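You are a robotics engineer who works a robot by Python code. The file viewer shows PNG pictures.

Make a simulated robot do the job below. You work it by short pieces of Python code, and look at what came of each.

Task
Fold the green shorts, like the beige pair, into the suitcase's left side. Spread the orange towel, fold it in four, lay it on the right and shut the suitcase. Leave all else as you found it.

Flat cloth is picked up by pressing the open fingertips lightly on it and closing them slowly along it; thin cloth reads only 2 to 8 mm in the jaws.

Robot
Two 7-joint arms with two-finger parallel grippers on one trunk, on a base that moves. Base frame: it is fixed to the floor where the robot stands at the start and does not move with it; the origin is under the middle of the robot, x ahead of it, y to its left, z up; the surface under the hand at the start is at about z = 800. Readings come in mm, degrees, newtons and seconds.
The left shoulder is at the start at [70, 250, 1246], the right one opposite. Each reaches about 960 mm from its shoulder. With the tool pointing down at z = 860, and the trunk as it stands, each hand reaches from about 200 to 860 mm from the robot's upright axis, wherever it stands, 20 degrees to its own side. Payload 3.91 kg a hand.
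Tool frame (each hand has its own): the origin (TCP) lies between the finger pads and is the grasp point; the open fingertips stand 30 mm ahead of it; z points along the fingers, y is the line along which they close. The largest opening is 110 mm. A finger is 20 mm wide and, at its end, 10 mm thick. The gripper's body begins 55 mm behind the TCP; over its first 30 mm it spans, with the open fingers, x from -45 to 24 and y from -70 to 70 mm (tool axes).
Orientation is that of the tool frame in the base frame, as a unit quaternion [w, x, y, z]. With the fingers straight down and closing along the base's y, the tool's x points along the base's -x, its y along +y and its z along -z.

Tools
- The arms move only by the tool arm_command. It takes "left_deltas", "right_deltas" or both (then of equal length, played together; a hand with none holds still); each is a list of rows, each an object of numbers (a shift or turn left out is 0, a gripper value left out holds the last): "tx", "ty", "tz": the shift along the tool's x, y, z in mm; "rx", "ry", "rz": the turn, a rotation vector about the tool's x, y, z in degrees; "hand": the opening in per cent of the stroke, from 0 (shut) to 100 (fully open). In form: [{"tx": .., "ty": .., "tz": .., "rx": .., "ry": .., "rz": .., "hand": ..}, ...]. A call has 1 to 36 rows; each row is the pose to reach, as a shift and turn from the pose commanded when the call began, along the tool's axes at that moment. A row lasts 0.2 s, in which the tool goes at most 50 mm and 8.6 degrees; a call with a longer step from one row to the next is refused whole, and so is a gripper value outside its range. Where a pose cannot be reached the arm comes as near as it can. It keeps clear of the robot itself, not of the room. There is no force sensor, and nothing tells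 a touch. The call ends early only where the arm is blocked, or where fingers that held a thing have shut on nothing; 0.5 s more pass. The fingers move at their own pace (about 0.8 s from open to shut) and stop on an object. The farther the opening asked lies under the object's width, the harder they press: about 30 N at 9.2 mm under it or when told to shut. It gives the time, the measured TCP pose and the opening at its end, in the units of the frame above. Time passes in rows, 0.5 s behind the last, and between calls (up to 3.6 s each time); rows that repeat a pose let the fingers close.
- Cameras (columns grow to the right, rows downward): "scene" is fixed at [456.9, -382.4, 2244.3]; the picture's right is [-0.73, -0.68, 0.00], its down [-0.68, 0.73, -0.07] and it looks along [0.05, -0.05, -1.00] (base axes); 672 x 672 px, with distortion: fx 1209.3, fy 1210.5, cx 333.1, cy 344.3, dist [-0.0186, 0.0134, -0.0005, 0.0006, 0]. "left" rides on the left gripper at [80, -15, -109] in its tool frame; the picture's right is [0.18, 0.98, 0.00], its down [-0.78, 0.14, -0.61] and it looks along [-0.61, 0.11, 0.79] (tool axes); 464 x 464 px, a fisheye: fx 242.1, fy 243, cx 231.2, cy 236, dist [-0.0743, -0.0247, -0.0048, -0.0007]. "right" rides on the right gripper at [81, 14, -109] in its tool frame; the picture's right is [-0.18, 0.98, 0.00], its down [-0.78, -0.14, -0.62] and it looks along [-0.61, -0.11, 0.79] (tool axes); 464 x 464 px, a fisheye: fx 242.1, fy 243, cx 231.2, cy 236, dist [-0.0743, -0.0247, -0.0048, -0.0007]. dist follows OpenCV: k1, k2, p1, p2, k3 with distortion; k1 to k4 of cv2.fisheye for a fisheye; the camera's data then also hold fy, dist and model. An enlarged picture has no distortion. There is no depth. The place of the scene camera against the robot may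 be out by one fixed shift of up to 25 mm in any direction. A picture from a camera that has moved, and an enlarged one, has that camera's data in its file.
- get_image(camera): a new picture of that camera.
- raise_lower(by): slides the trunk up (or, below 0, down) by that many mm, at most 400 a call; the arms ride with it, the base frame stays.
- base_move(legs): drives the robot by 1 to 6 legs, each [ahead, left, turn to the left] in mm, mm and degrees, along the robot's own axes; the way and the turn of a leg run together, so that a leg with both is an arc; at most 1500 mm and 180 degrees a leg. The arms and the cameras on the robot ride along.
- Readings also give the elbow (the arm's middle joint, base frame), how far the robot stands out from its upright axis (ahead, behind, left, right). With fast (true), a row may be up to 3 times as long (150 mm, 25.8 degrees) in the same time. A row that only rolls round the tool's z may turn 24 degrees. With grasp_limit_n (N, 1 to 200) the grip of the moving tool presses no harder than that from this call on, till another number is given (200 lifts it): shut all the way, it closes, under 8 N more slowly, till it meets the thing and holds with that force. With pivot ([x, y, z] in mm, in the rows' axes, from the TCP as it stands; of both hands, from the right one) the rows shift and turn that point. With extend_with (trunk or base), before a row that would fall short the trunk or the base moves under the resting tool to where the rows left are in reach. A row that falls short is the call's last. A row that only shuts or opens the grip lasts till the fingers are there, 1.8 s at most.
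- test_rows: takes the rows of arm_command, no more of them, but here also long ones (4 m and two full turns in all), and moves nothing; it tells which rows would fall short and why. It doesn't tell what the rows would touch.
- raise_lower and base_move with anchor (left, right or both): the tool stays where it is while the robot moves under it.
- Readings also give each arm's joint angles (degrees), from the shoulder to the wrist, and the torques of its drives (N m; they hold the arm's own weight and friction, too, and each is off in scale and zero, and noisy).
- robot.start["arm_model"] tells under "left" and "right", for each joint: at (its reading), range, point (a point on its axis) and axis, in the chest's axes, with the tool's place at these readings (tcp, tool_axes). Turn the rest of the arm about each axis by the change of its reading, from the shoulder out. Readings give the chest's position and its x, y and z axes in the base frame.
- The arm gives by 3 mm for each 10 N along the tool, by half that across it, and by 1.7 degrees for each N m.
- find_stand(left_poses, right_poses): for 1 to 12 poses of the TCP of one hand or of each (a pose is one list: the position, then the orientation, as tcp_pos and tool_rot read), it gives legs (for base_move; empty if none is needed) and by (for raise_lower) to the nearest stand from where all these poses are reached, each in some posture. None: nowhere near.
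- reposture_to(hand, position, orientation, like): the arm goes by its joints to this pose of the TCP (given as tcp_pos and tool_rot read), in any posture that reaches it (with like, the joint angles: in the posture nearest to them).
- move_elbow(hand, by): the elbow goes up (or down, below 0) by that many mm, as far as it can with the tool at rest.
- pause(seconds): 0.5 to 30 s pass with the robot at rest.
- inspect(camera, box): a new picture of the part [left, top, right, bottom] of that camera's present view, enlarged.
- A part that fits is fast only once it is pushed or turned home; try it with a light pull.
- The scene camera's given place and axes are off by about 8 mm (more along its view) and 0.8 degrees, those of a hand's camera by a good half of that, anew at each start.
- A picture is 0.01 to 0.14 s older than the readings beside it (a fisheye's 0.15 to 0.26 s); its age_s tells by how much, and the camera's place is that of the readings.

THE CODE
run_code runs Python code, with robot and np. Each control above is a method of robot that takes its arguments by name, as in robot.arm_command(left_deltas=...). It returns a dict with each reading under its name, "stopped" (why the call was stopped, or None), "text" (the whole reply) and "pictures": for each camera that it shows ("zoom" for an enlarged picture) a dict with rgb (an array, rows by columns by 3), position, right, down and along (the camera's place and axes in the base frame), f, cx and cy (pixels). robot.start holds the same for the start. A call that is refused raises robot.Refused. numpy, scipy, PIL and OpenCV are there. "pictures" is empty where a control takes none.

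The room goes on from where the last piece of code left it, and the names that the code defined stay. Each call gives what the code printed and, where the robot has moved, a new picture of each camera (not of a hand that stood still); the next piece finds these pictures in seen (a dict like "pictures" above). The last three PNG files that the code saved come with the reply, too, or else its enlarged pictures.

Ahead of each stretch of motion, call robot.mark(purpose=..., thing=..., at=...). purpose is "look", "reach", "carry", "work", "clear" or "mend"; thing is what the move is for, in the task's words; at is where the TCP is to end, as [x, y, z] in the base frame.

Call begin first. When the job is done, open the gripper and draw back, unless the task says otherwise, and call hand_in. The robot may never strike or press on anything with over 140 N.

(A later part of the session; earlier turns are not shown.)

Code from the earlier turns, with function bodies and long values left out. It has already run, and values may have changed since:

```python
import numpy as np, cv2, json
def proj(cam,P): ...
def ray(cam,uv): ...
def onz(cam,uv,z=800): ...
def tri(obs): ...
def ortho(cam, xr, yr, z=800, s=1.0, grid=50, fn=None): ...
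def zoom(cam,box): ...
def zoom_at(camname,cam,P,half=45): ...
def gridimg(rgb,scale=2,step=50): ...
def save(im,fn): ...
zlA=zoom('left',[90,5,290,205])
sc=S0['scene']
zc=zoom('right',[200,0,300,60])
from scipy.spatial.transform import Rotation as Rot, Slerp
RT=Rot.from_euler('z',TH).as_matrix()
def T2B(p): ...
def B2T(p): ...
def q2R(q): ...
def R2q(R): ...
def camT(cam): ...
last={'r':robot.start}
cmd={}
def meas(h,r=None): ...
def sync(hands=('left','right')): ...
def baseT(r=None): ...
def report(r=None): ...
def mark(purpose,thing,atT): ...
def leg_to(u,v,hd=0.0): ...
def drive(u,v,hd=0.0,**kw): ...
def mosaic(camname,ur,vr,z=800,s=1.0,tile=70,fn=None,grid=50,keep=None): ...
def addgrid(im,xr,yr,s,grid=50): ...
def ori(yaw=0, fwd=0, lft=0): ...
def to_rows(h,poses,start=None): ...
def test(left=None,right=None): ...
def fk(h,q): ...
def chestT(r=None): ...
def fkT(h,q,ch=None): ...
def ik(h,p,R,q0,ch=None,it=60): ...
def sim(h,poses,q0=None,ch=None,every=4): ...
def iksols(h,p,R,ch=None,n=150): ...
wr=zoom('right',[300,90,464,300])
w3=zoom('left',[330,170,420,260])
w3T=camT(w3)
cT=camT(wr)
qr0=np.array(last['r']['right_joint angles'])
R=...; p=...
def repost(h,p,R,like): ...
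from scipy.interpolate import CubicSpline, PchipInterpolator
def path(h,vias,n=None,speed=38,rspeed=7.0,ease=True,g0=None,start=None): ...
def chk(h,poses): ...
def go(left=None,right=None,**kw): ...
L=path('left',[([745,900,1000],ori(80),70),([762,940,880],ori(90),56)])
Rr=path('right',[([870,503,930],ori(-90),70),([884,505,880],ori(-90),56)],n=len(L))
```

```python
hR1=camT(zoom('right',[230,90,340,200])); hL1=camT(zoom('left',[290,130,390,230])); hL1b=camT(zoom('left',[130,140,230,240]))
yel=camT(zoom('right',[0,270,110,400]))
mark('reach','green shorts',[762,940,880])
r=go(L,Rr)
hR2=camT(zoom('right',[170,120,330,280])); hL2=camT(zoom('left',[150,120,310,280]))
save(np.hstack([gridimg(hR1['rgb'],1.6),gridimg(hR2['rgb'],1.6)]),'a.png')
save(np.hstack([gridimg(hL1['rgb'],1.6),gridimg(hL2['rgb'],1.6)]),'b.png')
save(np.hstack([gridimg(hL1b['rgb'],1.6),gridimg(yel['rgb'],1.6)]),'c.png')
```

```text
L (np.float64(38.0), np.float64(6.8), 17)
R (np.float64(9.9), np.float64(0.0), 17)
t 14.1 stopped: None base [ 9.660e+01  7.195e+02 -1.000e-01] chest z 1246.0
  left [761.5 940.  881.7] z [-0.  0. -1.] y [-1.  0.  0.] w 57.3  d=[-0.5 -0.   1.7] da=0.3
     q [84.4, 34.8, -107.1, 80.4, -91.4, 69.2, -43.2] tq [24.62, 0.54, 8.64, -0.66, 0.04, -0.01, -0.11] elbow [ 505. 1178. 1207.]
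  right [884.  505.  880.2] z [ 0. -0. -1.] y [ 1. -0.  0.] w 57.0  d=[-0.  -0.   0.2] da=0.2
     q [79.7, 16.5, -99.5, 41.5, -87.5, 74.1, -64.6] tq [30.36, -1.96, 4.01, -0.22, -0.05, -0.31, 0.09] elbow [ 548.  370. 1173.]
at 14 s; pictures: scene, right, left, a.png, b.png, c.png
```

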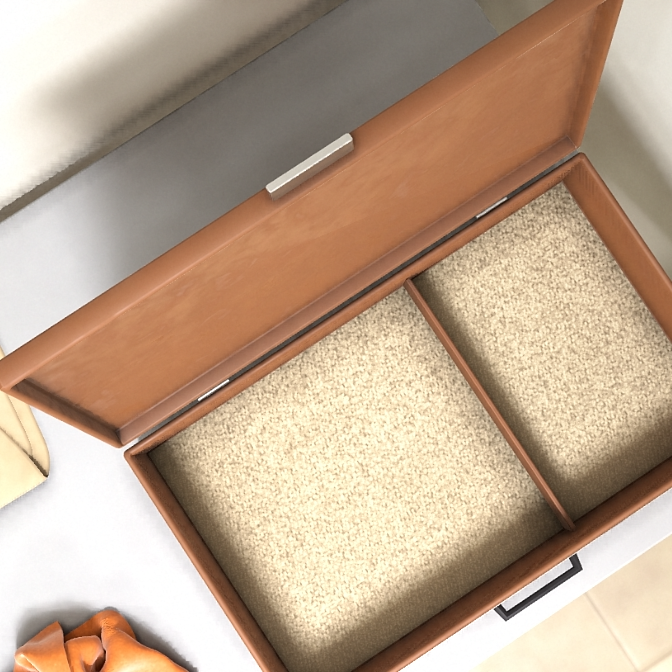

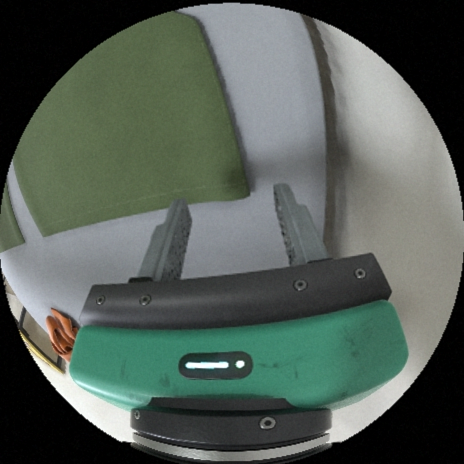

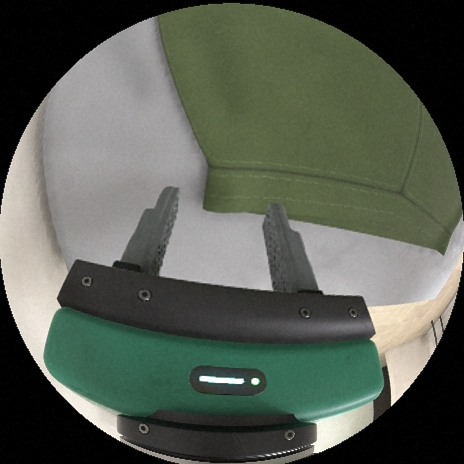

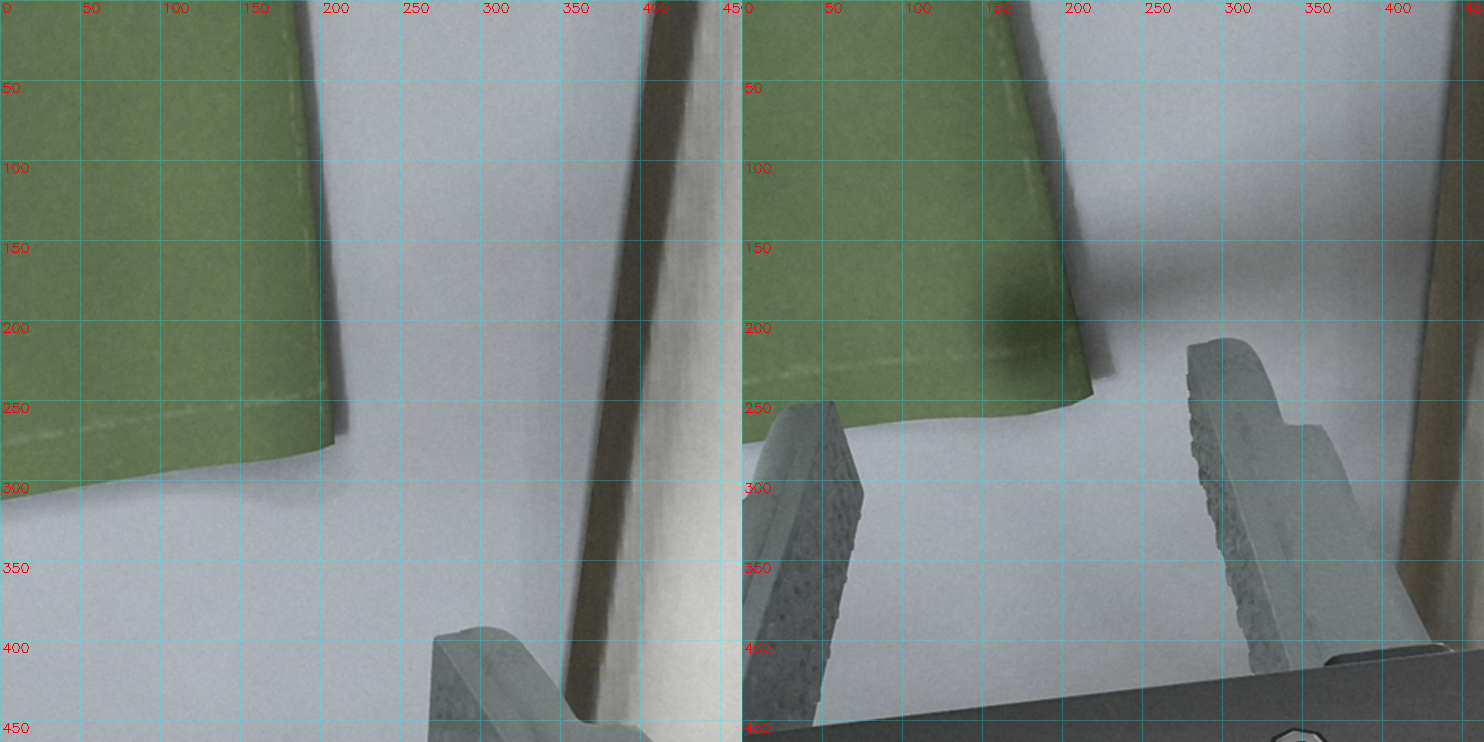

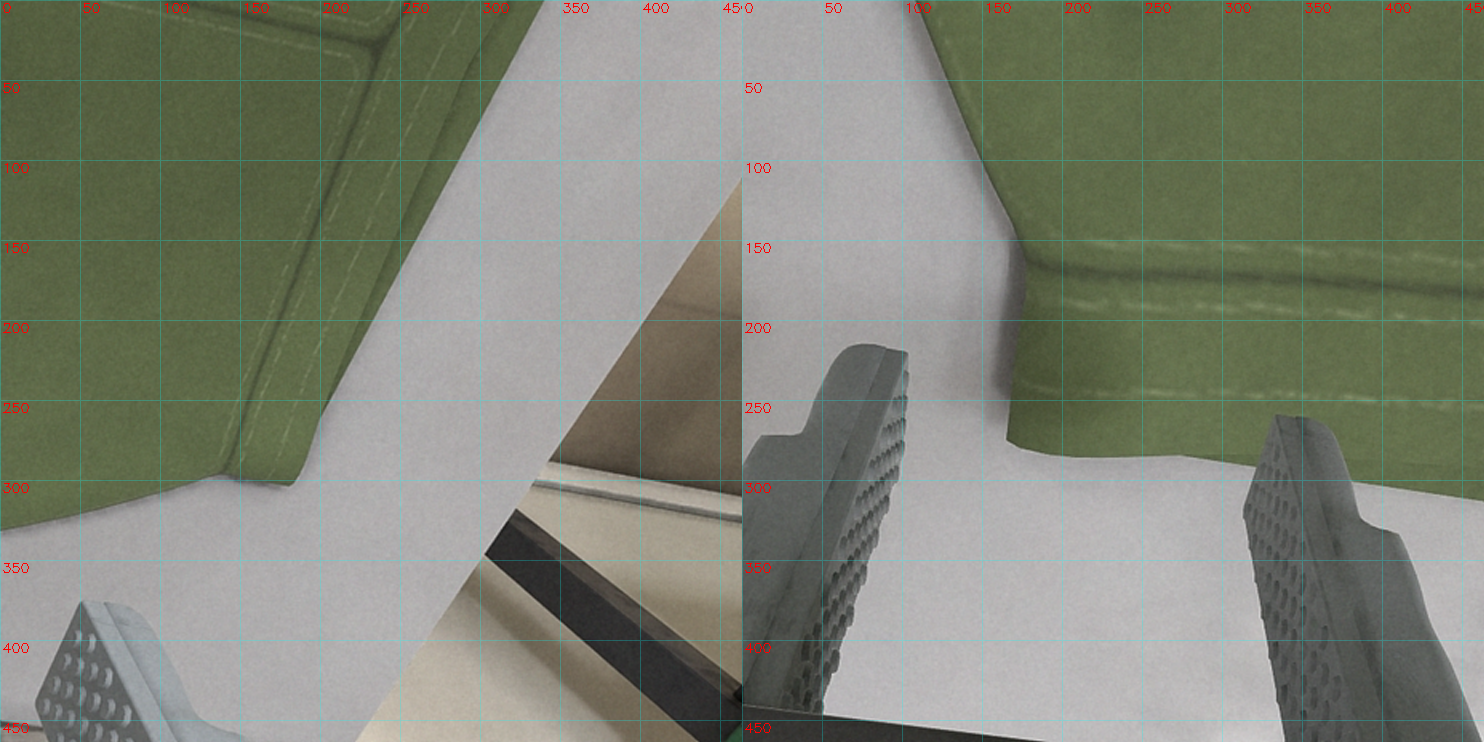

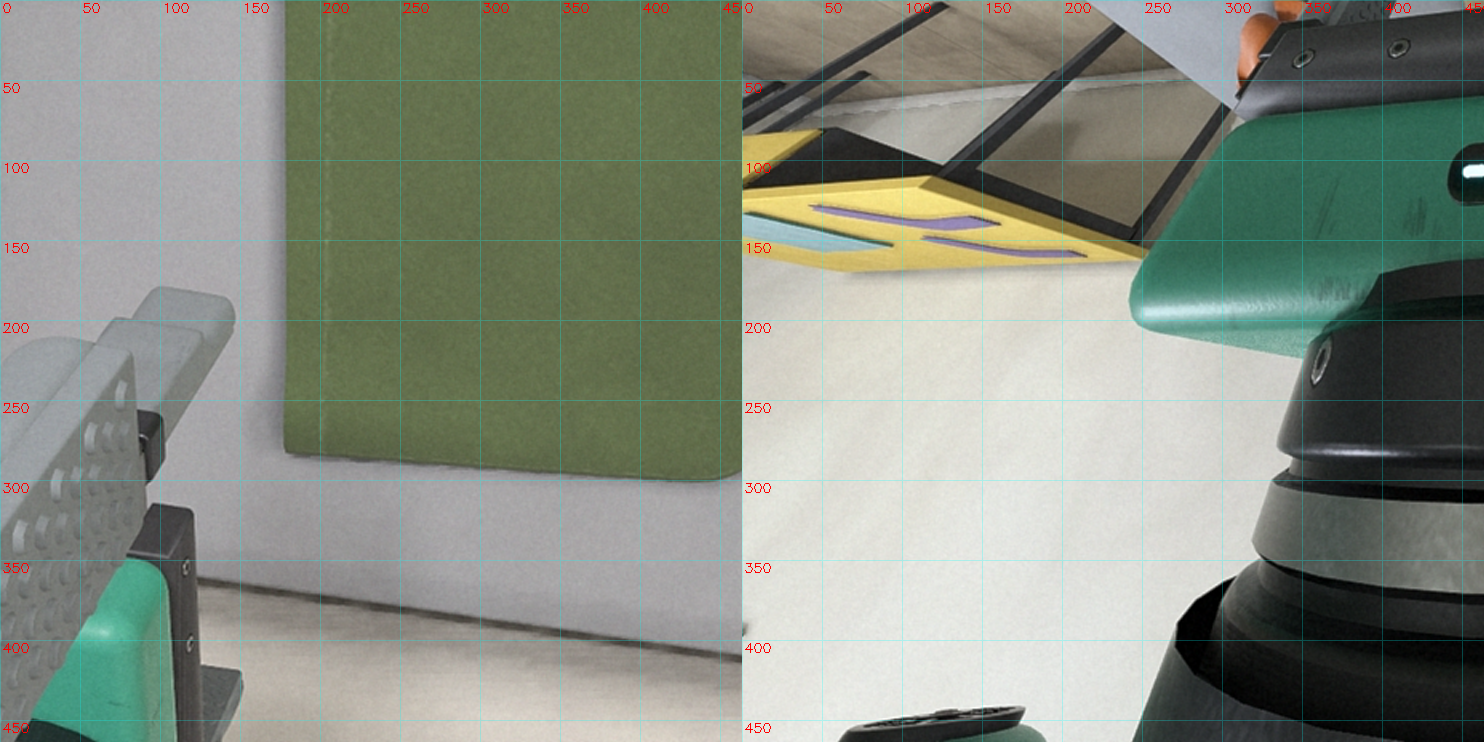

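```python
print('hem corner',tri([(hR1,(208.5,277.5)),(hR2,(219.5,246))]),tri([(hR1,(208.5,277.5)),(hR2,(219.5,246)),(hL1b,(178,282))]))
print('shadow corner',tri([(hR1,(217,271)),(hR2,(233,234))]))
print('waist corner',tri([(hL1,(182,303)),(hL2,(165.5,275))]))
print('band corner',tri([(hL1,(139,296)),(hL2,(177,162))]))
for h,c,pts in (('right',hR2,[(57,250.5),(76,308),(278,215)]),('left',hL2,[(104,220),(334,259),(313,320)])):
    p,R=meas(h); w=last['r'][h+'_gripper_width']
    for uv in pts:
        d=R.T@ray(c,uv); o=R.T@(c['position']-p); print(h,uv,(o+d*(30-o[2])/d[2]).round(1),w/2)
print('yellow',onz(yel,(118,112),780).round(0),onz(yel,(255,160),780).round(0))
```

```text
hem corner (array([897.9, 486.9, 808.7]), array([0.1, 0.1])) (array([898.7, 484.6, 809.1]), array([2.6, 2.4, 4.9]))
shadow corner (array([903.1, 486.7, 801.2]), array([0.1, 0.1]))
waist corner (array([779.3, 965.4, 812.4]), array([5.2, 5.2]))
band corner (array([782.4, 931.1, 799.7]), array([4.7, 4.7]))
right (57, 250.5) [ 11.2 -28.2  30. ] 28.5
right (76, 308) [ -7.4 -28.3  30. ] 28.5
right (278, 215) [11.1 29.9 30. ] 28.5
left (104, 220) [  6.5 -34.3  30. ] 28.65
left (334, 259) [ 6.1 26.5 30. ] 28.65
left (313, 320) [-14.3  26.2  30. ] 28.65
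yellow [-719. -108.  780.] [-747. -756.  780.]
at 14 s; pictures: none, as the robot has not moved
```

```python
from scipy.optimize import least_squares
def toolcam(c,p,R):
    d=dict(c); d['position']=R.T@(c['position']-p)
    for k in ('right','down','along'): d[k]=R.T@c[k]
    return d
# tool-frame copies (camera axes are fixed in the tool)
pl,Rl=meas('left'); pr,Rr_=meas('right')
tL2=toolcam(hL2,pl,Rl); tR2=toolcam(hR2,pr,Rr_)
def sameas(c,t):
    d=dict(c)
    for k in ('position','right','down','along'): d[k]=t[k]
    return d
tL1=sameas(hL1,tL2); tR1=sameas(hR1,tR2); tL1b=sameas(hL1b,tL2)
print(tL2['position'].round(1),tR2['position'].round(1))
for nm,c,uv in (('L open +y a',tL1,(51,375.5)),('L open +y b',tL1,(22,440)),('L 57 +y a',tL2,(334,259)),('L 57 +y b',tL2,(313,320)),('L open -y a',tL1b,(83,221)),('L 57 -y a',tL2,(104,220)),('R open +y',tR1,(271,397)),('R 57 +y',tR2,(278,215)),('R 57 -y',tR2,(57,250.5))):
    d=ray(c,uv); o=c['position']; print(nm,(o+d*(30-o[2])/d[2]).round(1))
```

```text
[  80.3  -13.7 -109.3] [  80.9   15.  -108.1]
L open +y a [ 5.8 53.6 30. ]
L open +y b [-14.   53.5  30. ]
L 57 +y a [ 6.1 26.5 30. ]
L 57 +y b [-14.3  26.2  30. ]
L open -y a [  6.4 -61.3  30. ]
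L 57 -y a [  6.5 -34.3  30. ]
R open +y [10.7 56.1 30. ]
R 57 +y [11.1 29.9 30. ]
R 57 -y [ 11.2 -28.2  30. ]
at 14 s; pictures: none, as the robot has not moved
```

```python
SH={}
for h,t,s in (('left',tL2,[1.7,4.2,3.9]),('right',tR2,[-1,-0.7,-1.4])):
    SH[h]=np.array([t['right'],t['down'],t['along']])@np.array(s)
def fix(c,h):
    if h not in SH or c.get('fixed'): return c
    d=dict(c); d['position']=c['position']+np.array([c['right'],c['down'],c['along']]).T@SH[h]; d['fixed']=True; return d
def zoom(cam,box):
    return fix(robot.inspect(camera=cam,box=[int(b) for b in box])['pictures']['zoom'],cam)
def Z(cam,box): return camT(zoom(cam,box))
def pic(cam): return camT(fix(robot.get_image(camera=cam)['pictures'][cam],cam))
hL1,hL2,hL1b=[fix(c,'left') for c in (hL1,hL2,hL1b)]; hR1,hR2=[fix(c,'right') for c in (hR1,hR2)]
print('hem corner',tri([(hR1,(208.5,277.5)),(hR2,(219.5,246))]),tri([(hR1,(208.5,277.5)),(hR2,(219.5,246)),(hL1b,(178,282))]))
print('shadow corner',tri([(hR1,(217,271)),(hR2,(233,234))]))
print('waist corner',tri([(hL1,(182,303)),(hL2,(165.5,275))]))
print('band corner',tri([(hL1,(139,296)),(hL2,(177,162))]))
print(onz(hL2,(165.5,275),810).round(1),onz(hL2,(177,162),810).round(1))
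```

```text
hem corner (array([897.2, 485.9, 810.1]), array([0.1, 0.1])) (array([897.3, 485.4, 809.2]), array([0.3, 0.1, 0.4]))
shadow corner (array([902.4, 485.7, 802.6]), array([0.1, 0.1]))
waist corner (array([775. , 962.8, 814.6]), array([2.8, 2.8]))
band corner (array([777.1, 926.9, 807.1]), array([2.7, 2.7]))
[775.  968.9 810. ] [775.9 928.4 810. ]
at 14 s; pictures: none, as the robot has not moved
```

```python
sync()
mark('reach','green shorts',[757,944,832])
L=path('left',[([757,944,850],ori(90,-3),50),([757,944,832],ori(90,-3),50)],n=6)
Rr=path('right',[([877,503,850],ori(-90,-3),50),([877,503,832],ori(-90,-3),50)],n=6)
r=go(L,Rr)
a=Z('right',[150,110,330,290]); b=Z('left',[140,110,320,290])
save(np.hstack([gridimg(b['rgb'],1.6),gridimg(a['rgb'],1.6)]),'a.png')
```

```text
L (np.float64(11.8), np.float64(1.0), 6)
R (np.float64(11.5), np.float64(1.1), 6)
t 15.6 stopped: None base [ 9.660e+01  7.194e+02 -1.000e-01] chest z 1246.5
  left [756.1 944.7 832.7] z [-0.05  0.   -1.  ] y [-1.   -0.    0.05] w 50.1  d=[-0.9  0.7  0.7] da=0.4
     q [80.4, 32.8, -108.6, 75.6, -90.5, 66.8, -45.8] tq [23.89, 0.21, 7.93, -0.69, 0.19, 0.08, -0.13] elbow [ 509. 1167. 1183.]
  right [877.7 502.9 834.6] z [-0.05  0.   -1.  ] y [ 1.   -0.   -0.05] w 51.1  d=[ 0.7 -0.1  2.6] da=0.3
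     q [75.5, 12.5, -99.1, 32.4, -86.3, 73.9, -69.9] tq [26.38, -2.52, 1.79, 0.17, 0.06, 0.0, 0.12] elbow [ 547.  398. 1145.]
at 16 s; pictures: scene, right, left, a.png
```

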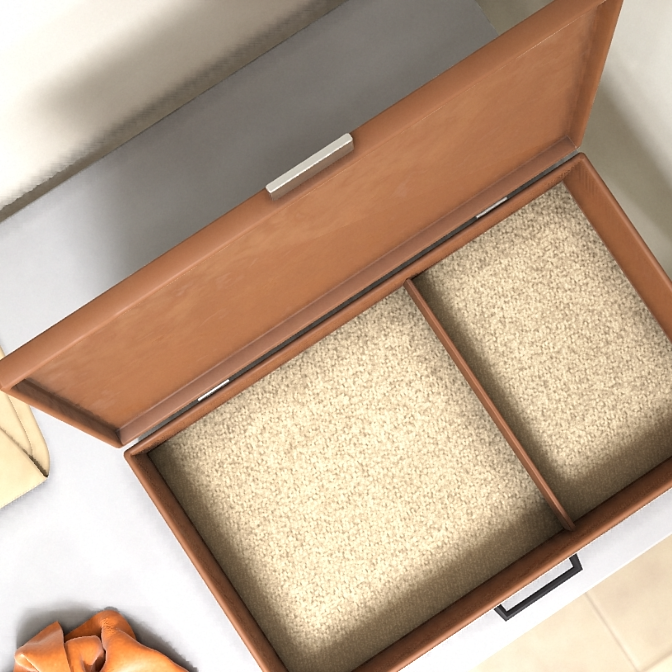

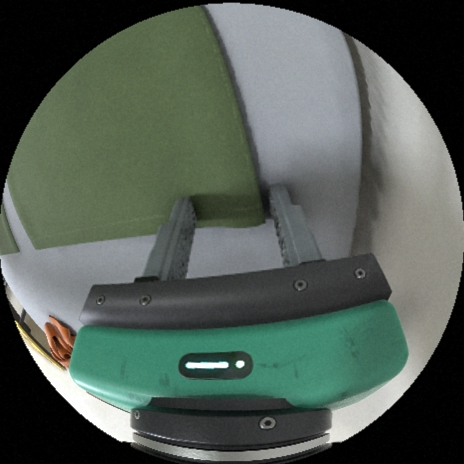

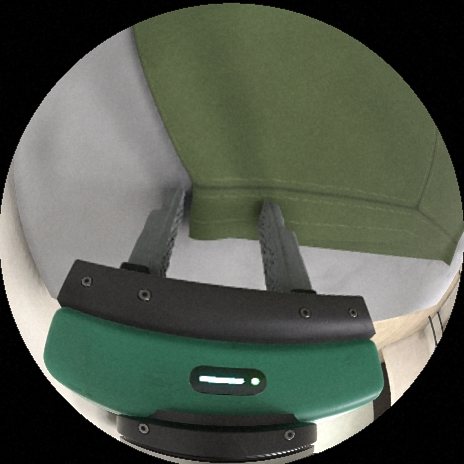

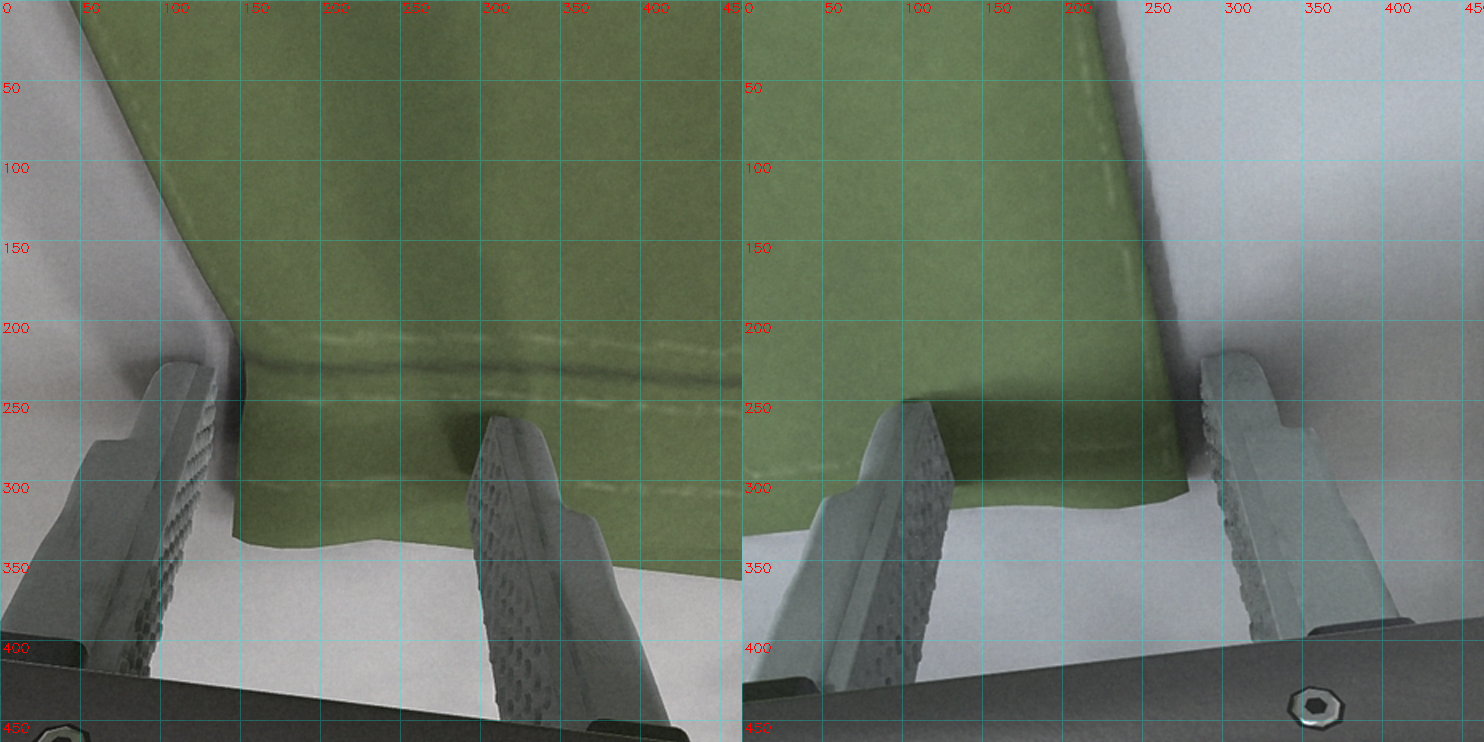

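```python
def pinch(h,p_end,R_end,g0,n=7,dz0=0.0):
    p0,Rs=cmd[h]; sl=Slerp([0,1],Rot.from_matrix([Rs,R_end])); out=[]
    p_end=np.array(p_end,float)
    gs=list(np.linspace(g0,13,n)[1:])+[0]
    for i,g in enumerate(gs):
        s=min(1,(g0-g)/(g0-6)); p=p0+(p_end-p0)*s; p[2]=p0[2]+(p_end[2]-p0[2])*min(1,(i+1)/1.5)
        out.append((p,sl(s).as_matrix(),g))
    return out+[out[-1]]*2
mark('work','green shorts',[741,944,830])
r=go(pinch('left',[741,944,830],ori(90,-3),50),pinch('right',[861,503,832],ori(-90,-3),50))
a=Z('right',[150,110,330,290]); b=Z('left',[140,110,320,290])
save(np.hstack([gridimg(b['rgb'],1.6),gridimg(a['rgb'],1.6)]),'a.png')
```

```text
L (np.float64(2.6), np.float64(0.0), 9)
R (np.float64(2.5), np.float64(0.0), 9)
t 17.7 stopped: None base [ 9.660e+01  7.195e+02 -1.000e-01] chest z 1246.3
  left [742.2 943.5 833.2] z [-0.05 -0.   -1.  ] y [-1.    0.    0.05] w 8.3  d=[ 1.2 -0.5  3.2] da=0.4
     q [80.5, 34.1, -108.9, 78.9, -91.5, 66.5, -43.8] tq [20.3, 1.65, 6.16, -0.13, 0.16, 0.27, -0.08] elbow [ 504. 1175. 1184.]
  right [861.8 504.3 834.8] z [-0.05  0.   -1.  ] y [ 1.    0.   -0.05] w 5.1  d=[0.8 1.3 2.8] da=0.2
     q [75.9, 16.1, -99.7, 40.4, -87.0, 73.4, -65.6] tq [25.49, -1.17, 2.51, -0.93, -0.09, -0.28, 0.03] elbow [ 543.  373. 1149.]
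at 18 s; pictures: scene, right, left, a.png
```

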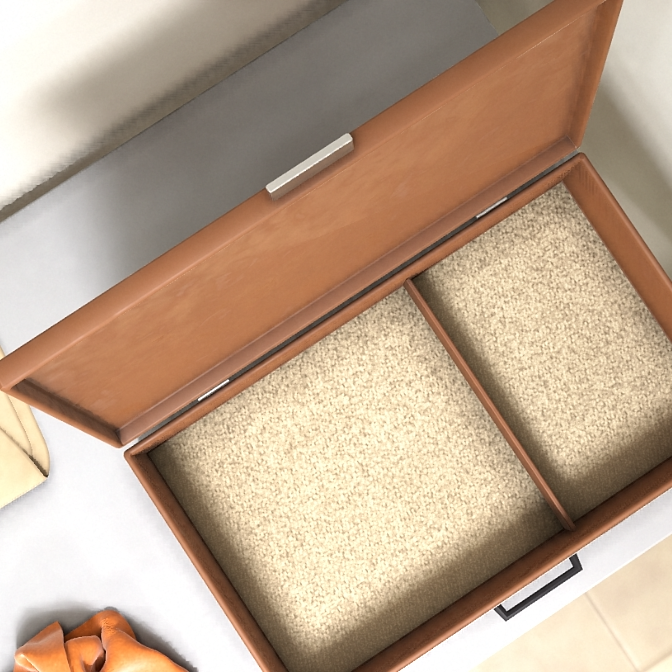

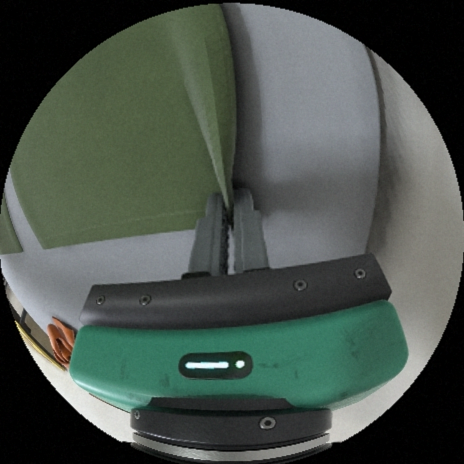

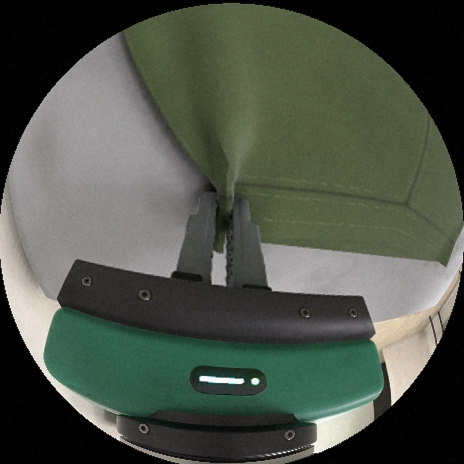

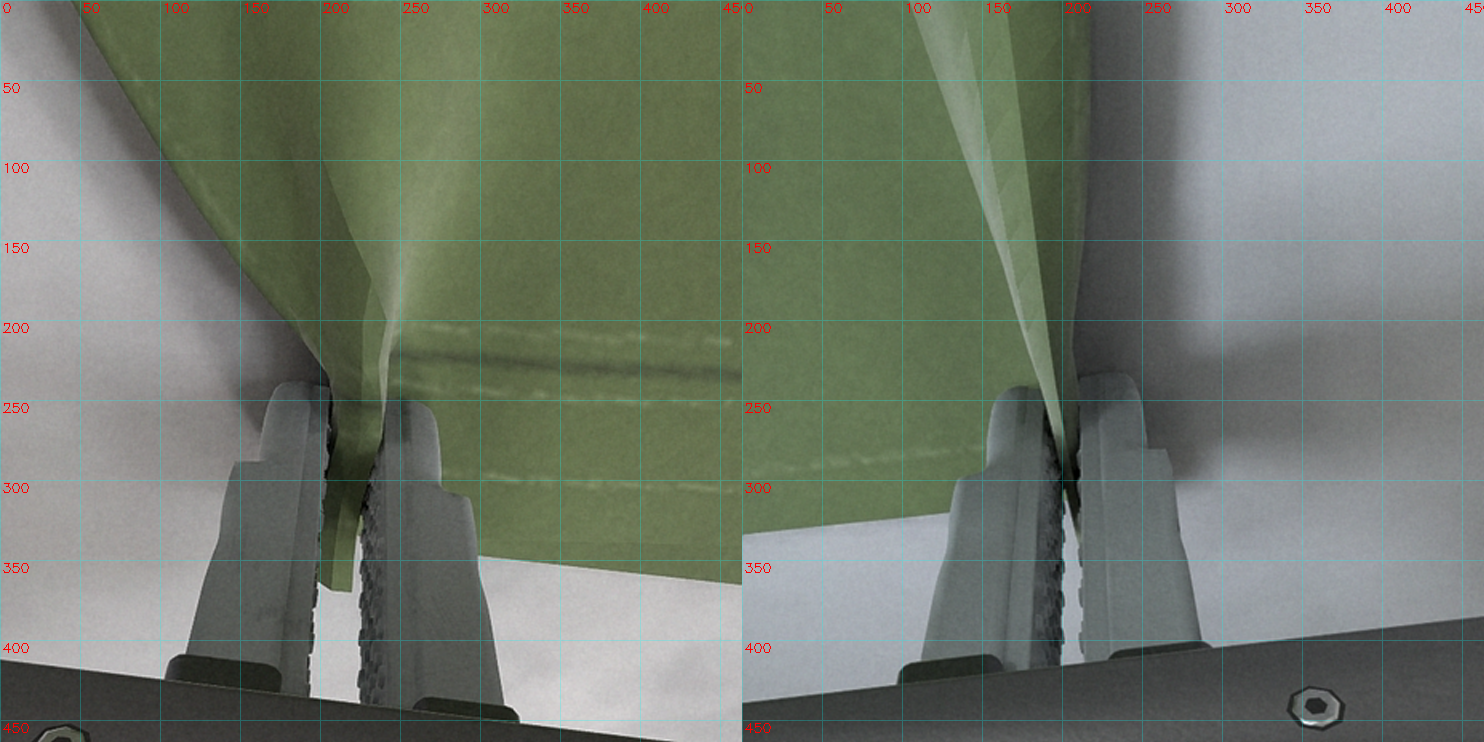

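```python
def tip(p,R,g=None): return (np.array(p,float)-30*R[:,2],R,g)
L=path('left',[tip([722,944,835],ori(90,-3)),tip([682,944,892],ori(90,0))],n=11)
Rr=path('right',[tip([825,504,860],ori(-90,-3)),tip([682,504,1007],ori(-90,0))],n=11)
# preview of the second part from the stand 200 mm back
c,Rc=chestT(); ch2=(c-np.array([200,0,0]),Rc)
qL=sim('left',L,every=11); qR=sim('right',Rr,every=11)
sL=(L[-1][0]-[200,0,0],L[-1][1]); sR=(Rr[-1][0]-[200,0,0],Rr[-1][1])
L2=path('left',[tip([448,944,858],ori(90,28)),tip([424,944,828],ori(90,40))],n=12,start=sL)
R2=path('right',[tip([375,504,905],ori(-90,28)),tip([304,504,828],ori(-90,40))],n=12,start=sR)
sim('left',L2,qL,ch2); sim('right',R2,qR,ch2)
mark('work','green shorts',L[-1][0])
r=go(L,Rr)
```

```text
left 10 [682. 944. 922.] [  89.   43. -109.   99.  -94.   71.  -33.] err 0.0 0.0 elbow [ 476. 1226. 1234.]
right 10 [ 682.  504. 1037.] [  95.   44. -100.  102.  -88.   83.  -33.] err 0.1 0.0 elbow [ 467.  206. 1271.]
left 3 [464. 944. 911.] [  88.   47. -111.  109. -112.   65.  -21.] err 0.0 0.0 elbow [ 256. 1248. 1229.]
left 7 [434. 944. 884.] [  83.   50. -114.  119. -141.   63.   -2.] err 0.0 0.0 elbow [ 236. 1265. 1203.]
left 11 [405. 944. 851.] [  79.   49. -122.  123. -164.   65.   15.] err 7.9 2.6 elbow [ 235. 1262. 1181.]
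right 3 [417. 504. 983.] [  90.   51. -104.  122. -112.   74.  -16.] err 0.0 0.0 elbow [ 230.  169. 1243.]
right 7 [340. 504. 910.] [  77.   55. -112.  136. -152.   74.    6.] err 0.0 0.0 elbow [ 204.  153. 1186.]
right 9 [303. 504. 872.] [  88.   44. -140.  138. -164.   75.   31.] err 18.1 5.7 elbow [ 263.  202. 1224.]
right 10 [291. 504. 858.] [  90.   37. -147.  138. -164.   78.   42.] err 26.9 9.9 elbow [ 292.  237. 1232.]
right 11 [285. 504. 851.] [  89.   36. -147.  138. -164.   80.   43.] err 28.9 11.7 elbow [ 295.  242. 1222.]
L (np.float64(11.9), np.float64(0.5), 11)
R (np.float64(30.1), np.float64(0.4), 11)
t 20.7 stopped: None base [ 9.660e+01  7.195e+02 -1.000e-01] chest z 1247.7
  left [681.5 944.2 921.2] z [-0.  0. -1.] y [-1. -0.  0.] w 8.1  d=[-0.5  0.2 -0.8] da=0.2
     q [89.1, 43.5, -109.0, 99.8, -94.4, 70.8, -32.6] tq [21.75, -0.02, 8.78, -0.23, -0.17, 0.09, -0.07] elbow [ 471. 1228. 1237.]
  right [ 681.3  503.1 1037.1] z [-0.  0. -1.] y [ 1.  0. -0.] w 3.7  d=[-0.7 -0.9  0.1] da=0.3
     q [94.8, 44.1, -99.1, 102.7, -87.8, 83.5, -32.2] tq [23.83, -3.05, 7.86, -0.51, -0.14, -0.11, 0.01] elbow [ 465.  201. 1270.]
at 21 s; pictures: scene, right, left
```

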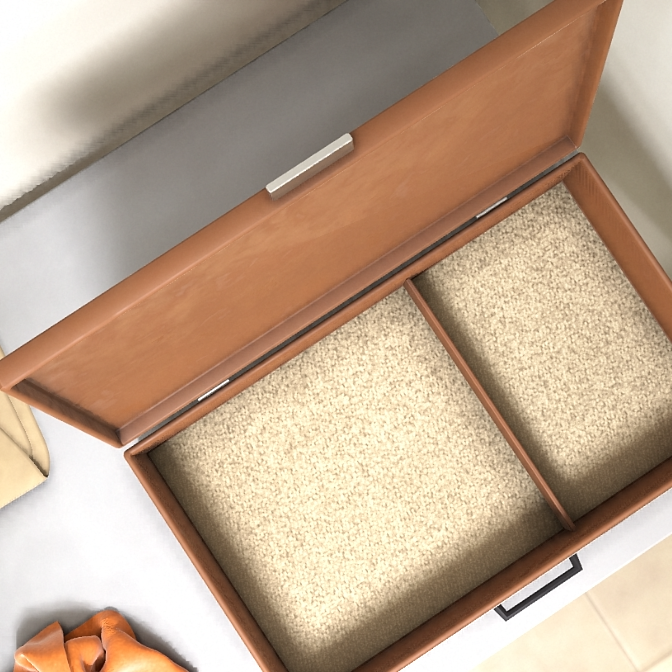

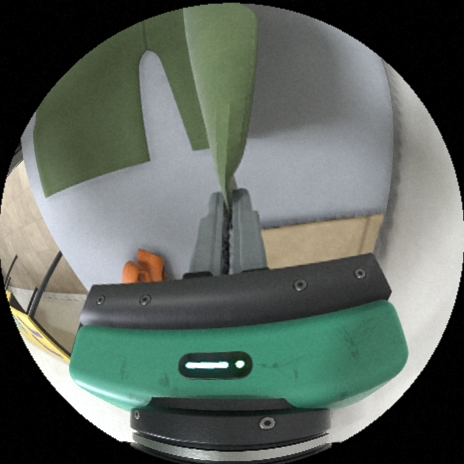

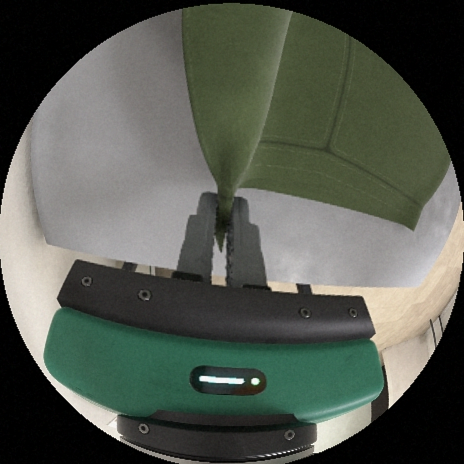

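```python
mark('work','green shorts',[477,944,922])
r=drive(96.6-205,719.5,0)
for tl in (35,28):
    L2=path('left',[tip([448,944,858],ori(90,tl*0.65)),tip([424,944,826],ori(90,tl))],n=12)
    R2=path('right',[tip([375,504,905],ori(-90,tl*0.65)),tip([304,504,826],ori(-90,tl))],n=12)
    test(L2,R2)
```

```text
leg [-205.0, -0.2, 0.1]
t 23.2 stopped: None base [-1.065e+02  7.192e+02  3.000e-01] chest z 1247.5
  left [477.6 947.7 920.6] z [ 0.  0. -1.] y [-1. -0. -0.] w 8.1  d=[0. 0. 0.] da=0.0
     q [89.1, 43.5, -109.0, 99.8, -94.5, 70.6, -32.6] tq [21.2, 0.1, 8.94, -0.9, 0.04, 0.2, -0.11] elbow [ 265. 1230. 1237.]
  right [ 479.9  505.8 1036.8] z [-0.  0. -1.] y [ 1.    0.01 -0.  ] w 3.7  d=[0. 0. 0.] da=0.0
     q [94.8, 44.1, -99.1, 102.6, -87.8, 83.5, -32.3] tq [23.61, -3.49, 7.86, -0.51, -0.09, -0.04, 0.01] elbow [ 265.  203. 1270.]
right hand would fall short: row 11, 12 (row 11: joint 5 at its end (1 is at the shoulder); short by 13.0 mm and 1.0 degrees; another posture of the arm reaches the last pose; with extend_with the robot looks for a place from which the rows are in reach)
every row is in reach
at 24 s; pictures: scene, right, left
```

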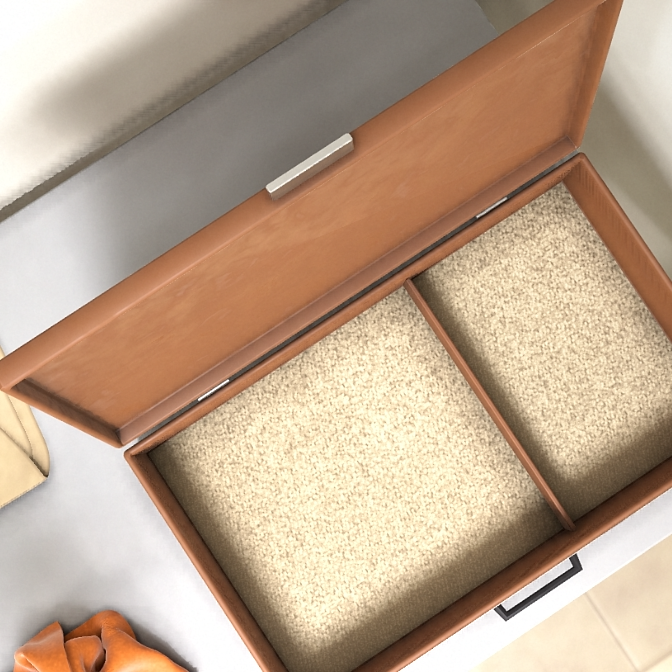

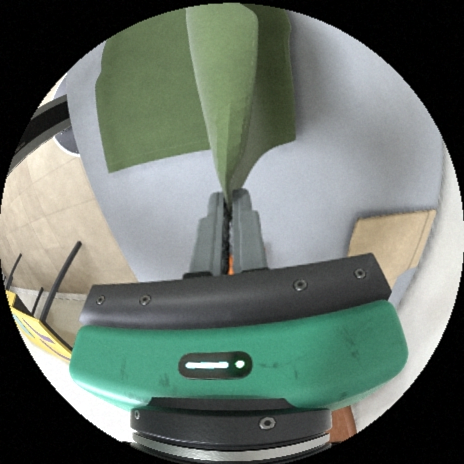

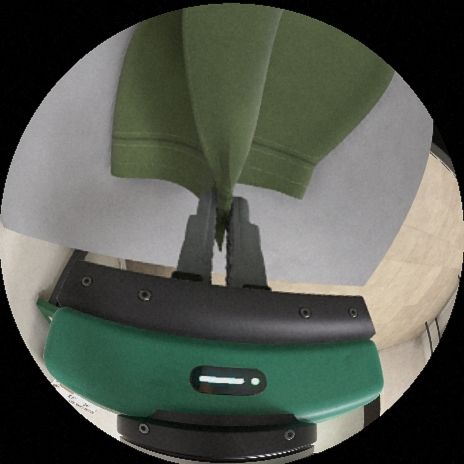

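```python
cl=pic('left'); cr=pic('right')
print('near hem corner',onz(cr,(108,172),808).round(1),'near waist corner',onz(cl,(303,199),812).round(1),'fold at waist',onz(cl,(111,176),812).round(1),'inner hem',onz(cr,(296,140),810).round(1))
a=ortho(cl,(250,700),(750,1050),z=808,s=1.8); b=ortho(cr,(250,700),(430,730),z=808,s=1.8)
save(np.hstack([a,b]),'a.png')
```

```text
near hem corner [267.3 493.6 808. ] near waist corner [392.5 967.9 812. ] fold at waist [597.5 974.1 812. ] inner hem [571.  485.3 810. ]
at 24 s; pictures: a.png
```

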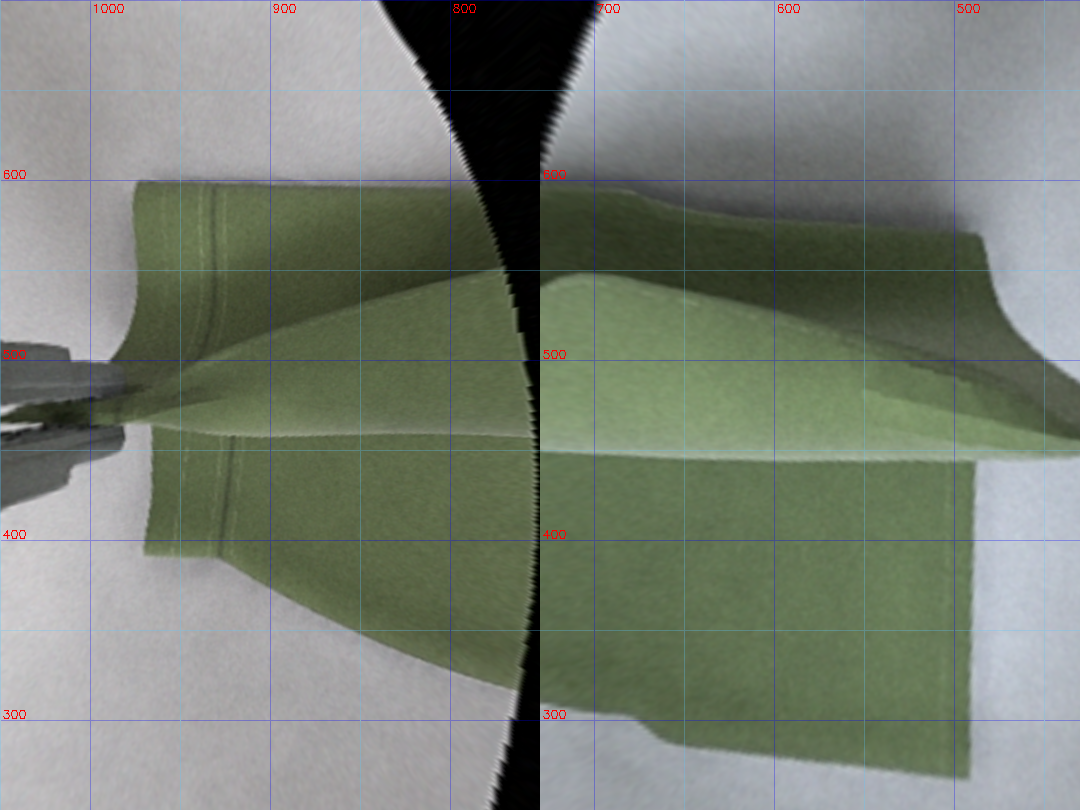

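```python
L2=path('left',[tip([448,947,860],ori(90,23)),tip([426,947,826],ori(90,35))],n=12)
R2=path('right',[tip([375,507,907],ori(-90,20)),tip([304,508,828],ori(-90,30))],n=12)
t=test(L2,R2)
if 'every row' in t['text']:
    mark('work','green shorts',L2[-1][0])
    r=go(L2,R2)
```

```text
every row is in reach
L (np.float64(13.7), np.float64(3.4), 12)
R (np.float64(25.9), np.float64(3.4), 12)
t 26.9 stopped: None base [-1.064e+02  7.192e+02  3.000e-01] chest z 1246.7
  left [408.  947.1 850.6] z [ 0.57 -0.   -0.82] y [-0.82  0.   -0.57] w 8.3  d=[-0.8  0.1  0. ] da=0.2
     q [75.4, 51.6, -115.3, 121.8, -158.5, 63.4, 6.3] tq [17.04, 2.79, 7.45, 2.19, -0.41, 0.12, -0.11] elbow [ 215. 1270. 1173.]
  right [288.9 508.9 853.9] z [ 0.5   0.   -0.87] y [ 0.87 -0.01  0.5 ] w 3.7  d=[-0.1  0.9 -0.1] da=0.3
     q [68.1, 53.0, -115.8, 136.5, -163.3, 76.6, 12.2] tq [14.93, 0.74, 3.56, 5.25, -0.31, 0.05, 0.01] elbow [ 198.  159. 1144.]
at 27 s; pictures: scene, right, left
```

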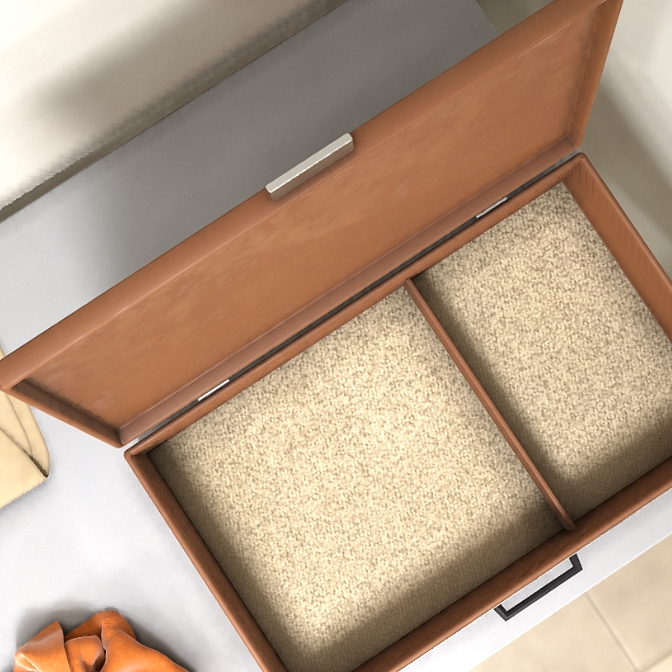

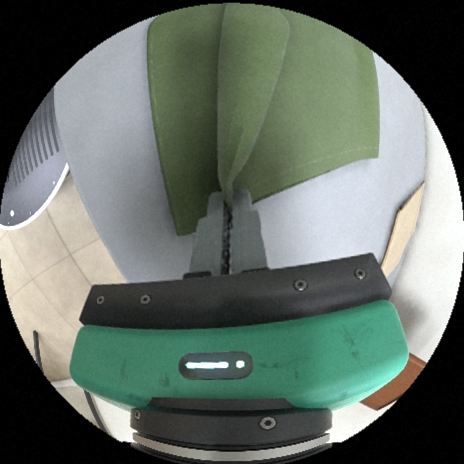

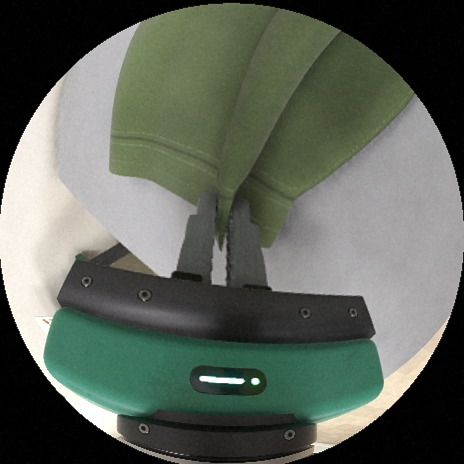

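```python
cl=pic('left'); cr=pic('right')
a=ortho(cl,(220,640),(680,1020),z=812,s=2); b=ortho(cr,(220,640),(440,780),z=812,s=2)
save(np.hstack([a,b]),'a.png')
a=Z('left',[130,0,370,240]); b=Z('right',[130,0,370,240])
save(np.hstack([gridimg(a['rgb'],1.6),gridimg(b['rgb'],1.6)]),'b.png')
```

```text
at 27 s; pictures: a.png, b.png
```

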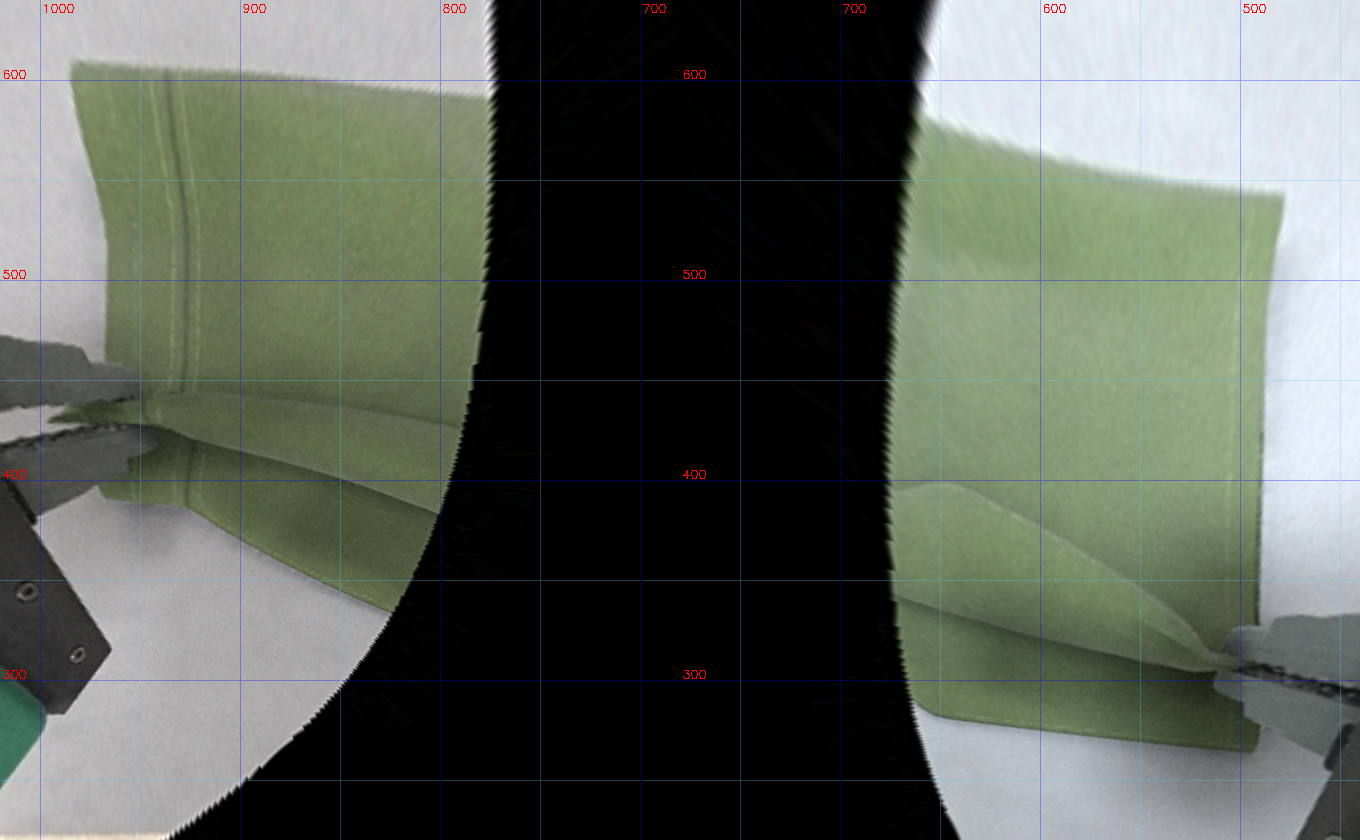

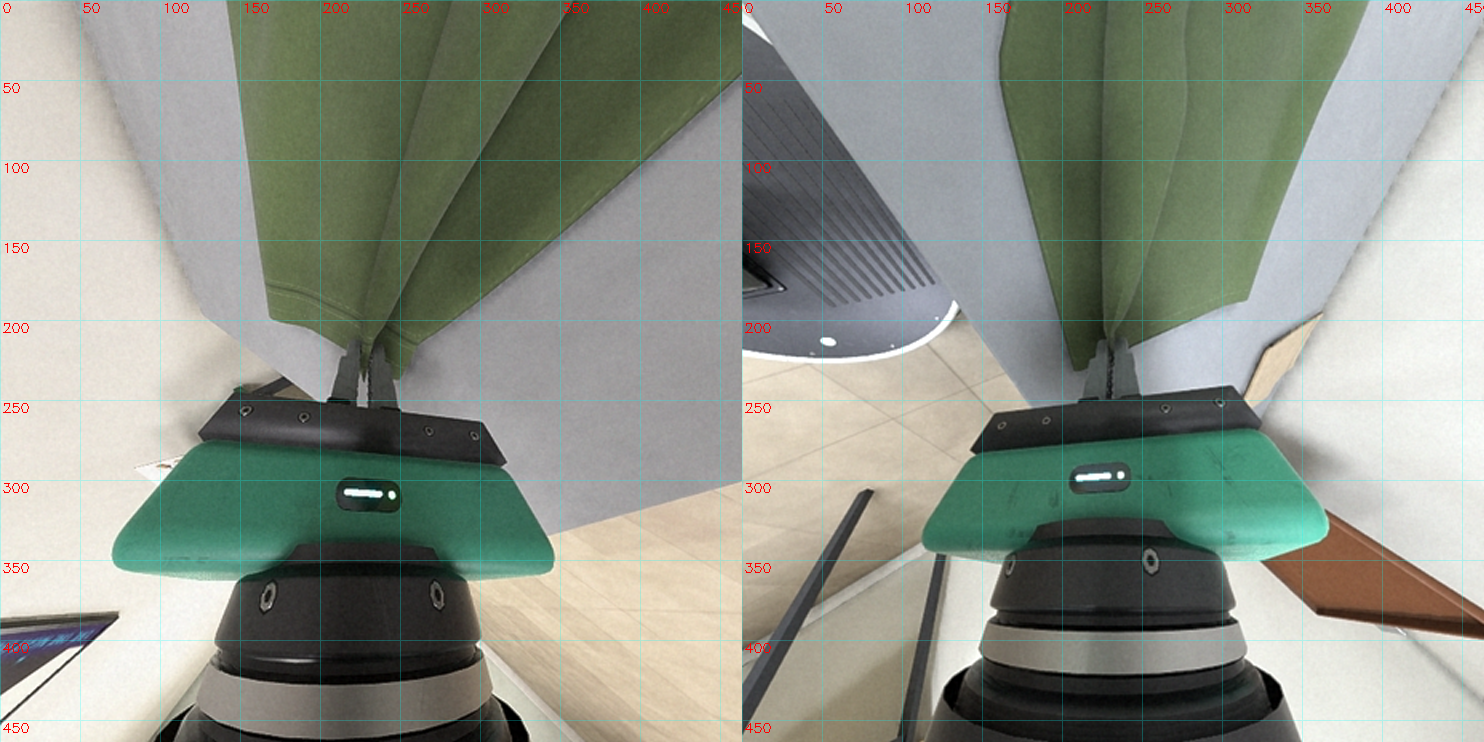

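```python
def hold(h,g,n=1): return [(cmd[h][0].copy(),cmd[h][1],g)]*n
L=hold('left',16)+hold('left',28)+path('left',[tip([400,947,824],ori(90,20),28),tip([375,947,828],ori(90,10),34),tip([420,930,900],ori(105,0),50),tip([480,900,1000],ori(135,0),56)],n=15,g0=28)
Rr=hold('right',16)+hold('right',28)+path('right',[tip([280,508,824],ori(-90,15),28),tip([255,508,828],ori(-90,5),34),tip([300,540,900],ori(-105,0),50),tip([380,600,1000],ori(-135,0),56)],n=15,g0=28)
print(chk('left',L),chk('right',Rr))
t=test(L,Rr)
if 'every row' in t['text']:
    mark('clear','green shorts',L[-1][0])
    r=go(L,Rr)
```

```text
(np.float64(34.7), np.float64(5.5), 17) (np.float64(37.4), np.float64(5.4), 17)
every row is in reach
L (np.float64(34.7), np.float64(5.5), 17)
R (np.float64(37.4), np.float64(5.4), 17)
t 36.1 stopped: None base [-1.064e+02  7.192e+02  3.000e-01] chest z 1248.2
  left [ 479.5  899.9 1030.9] z [-0. -0. -1.] y [-0.71 -0.71  0.  ] w 56.4  d=[-0.5 -0.1  0.9] da=0.1
     q [96.6, 40.0, -102.5, 102.0, -86.9, 80.8, 16.0] tq [21.94, -1.02, 9.18, -1.34, -0.1, -0.15, -0.14] elbow [ 281. 1210. 1281.]
  right [ 379.1  600.1 1029.8] z [ 0.01  0.   -1.  ] y [ 0.71 -0.71  0.  ] w 56.6  d=[-0.9  0.1 -0.2] da=0.3
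     q [90.3, 37.7, -94.6, 118.2, -92.4, 85.8, 35.7] tq [21.72, -2.44, 7.12, 0.51, -0.12, -0.37, 0.07] elbow [ 293.  239. 1249.]
at 36 s; pictures: scene, right, left
```

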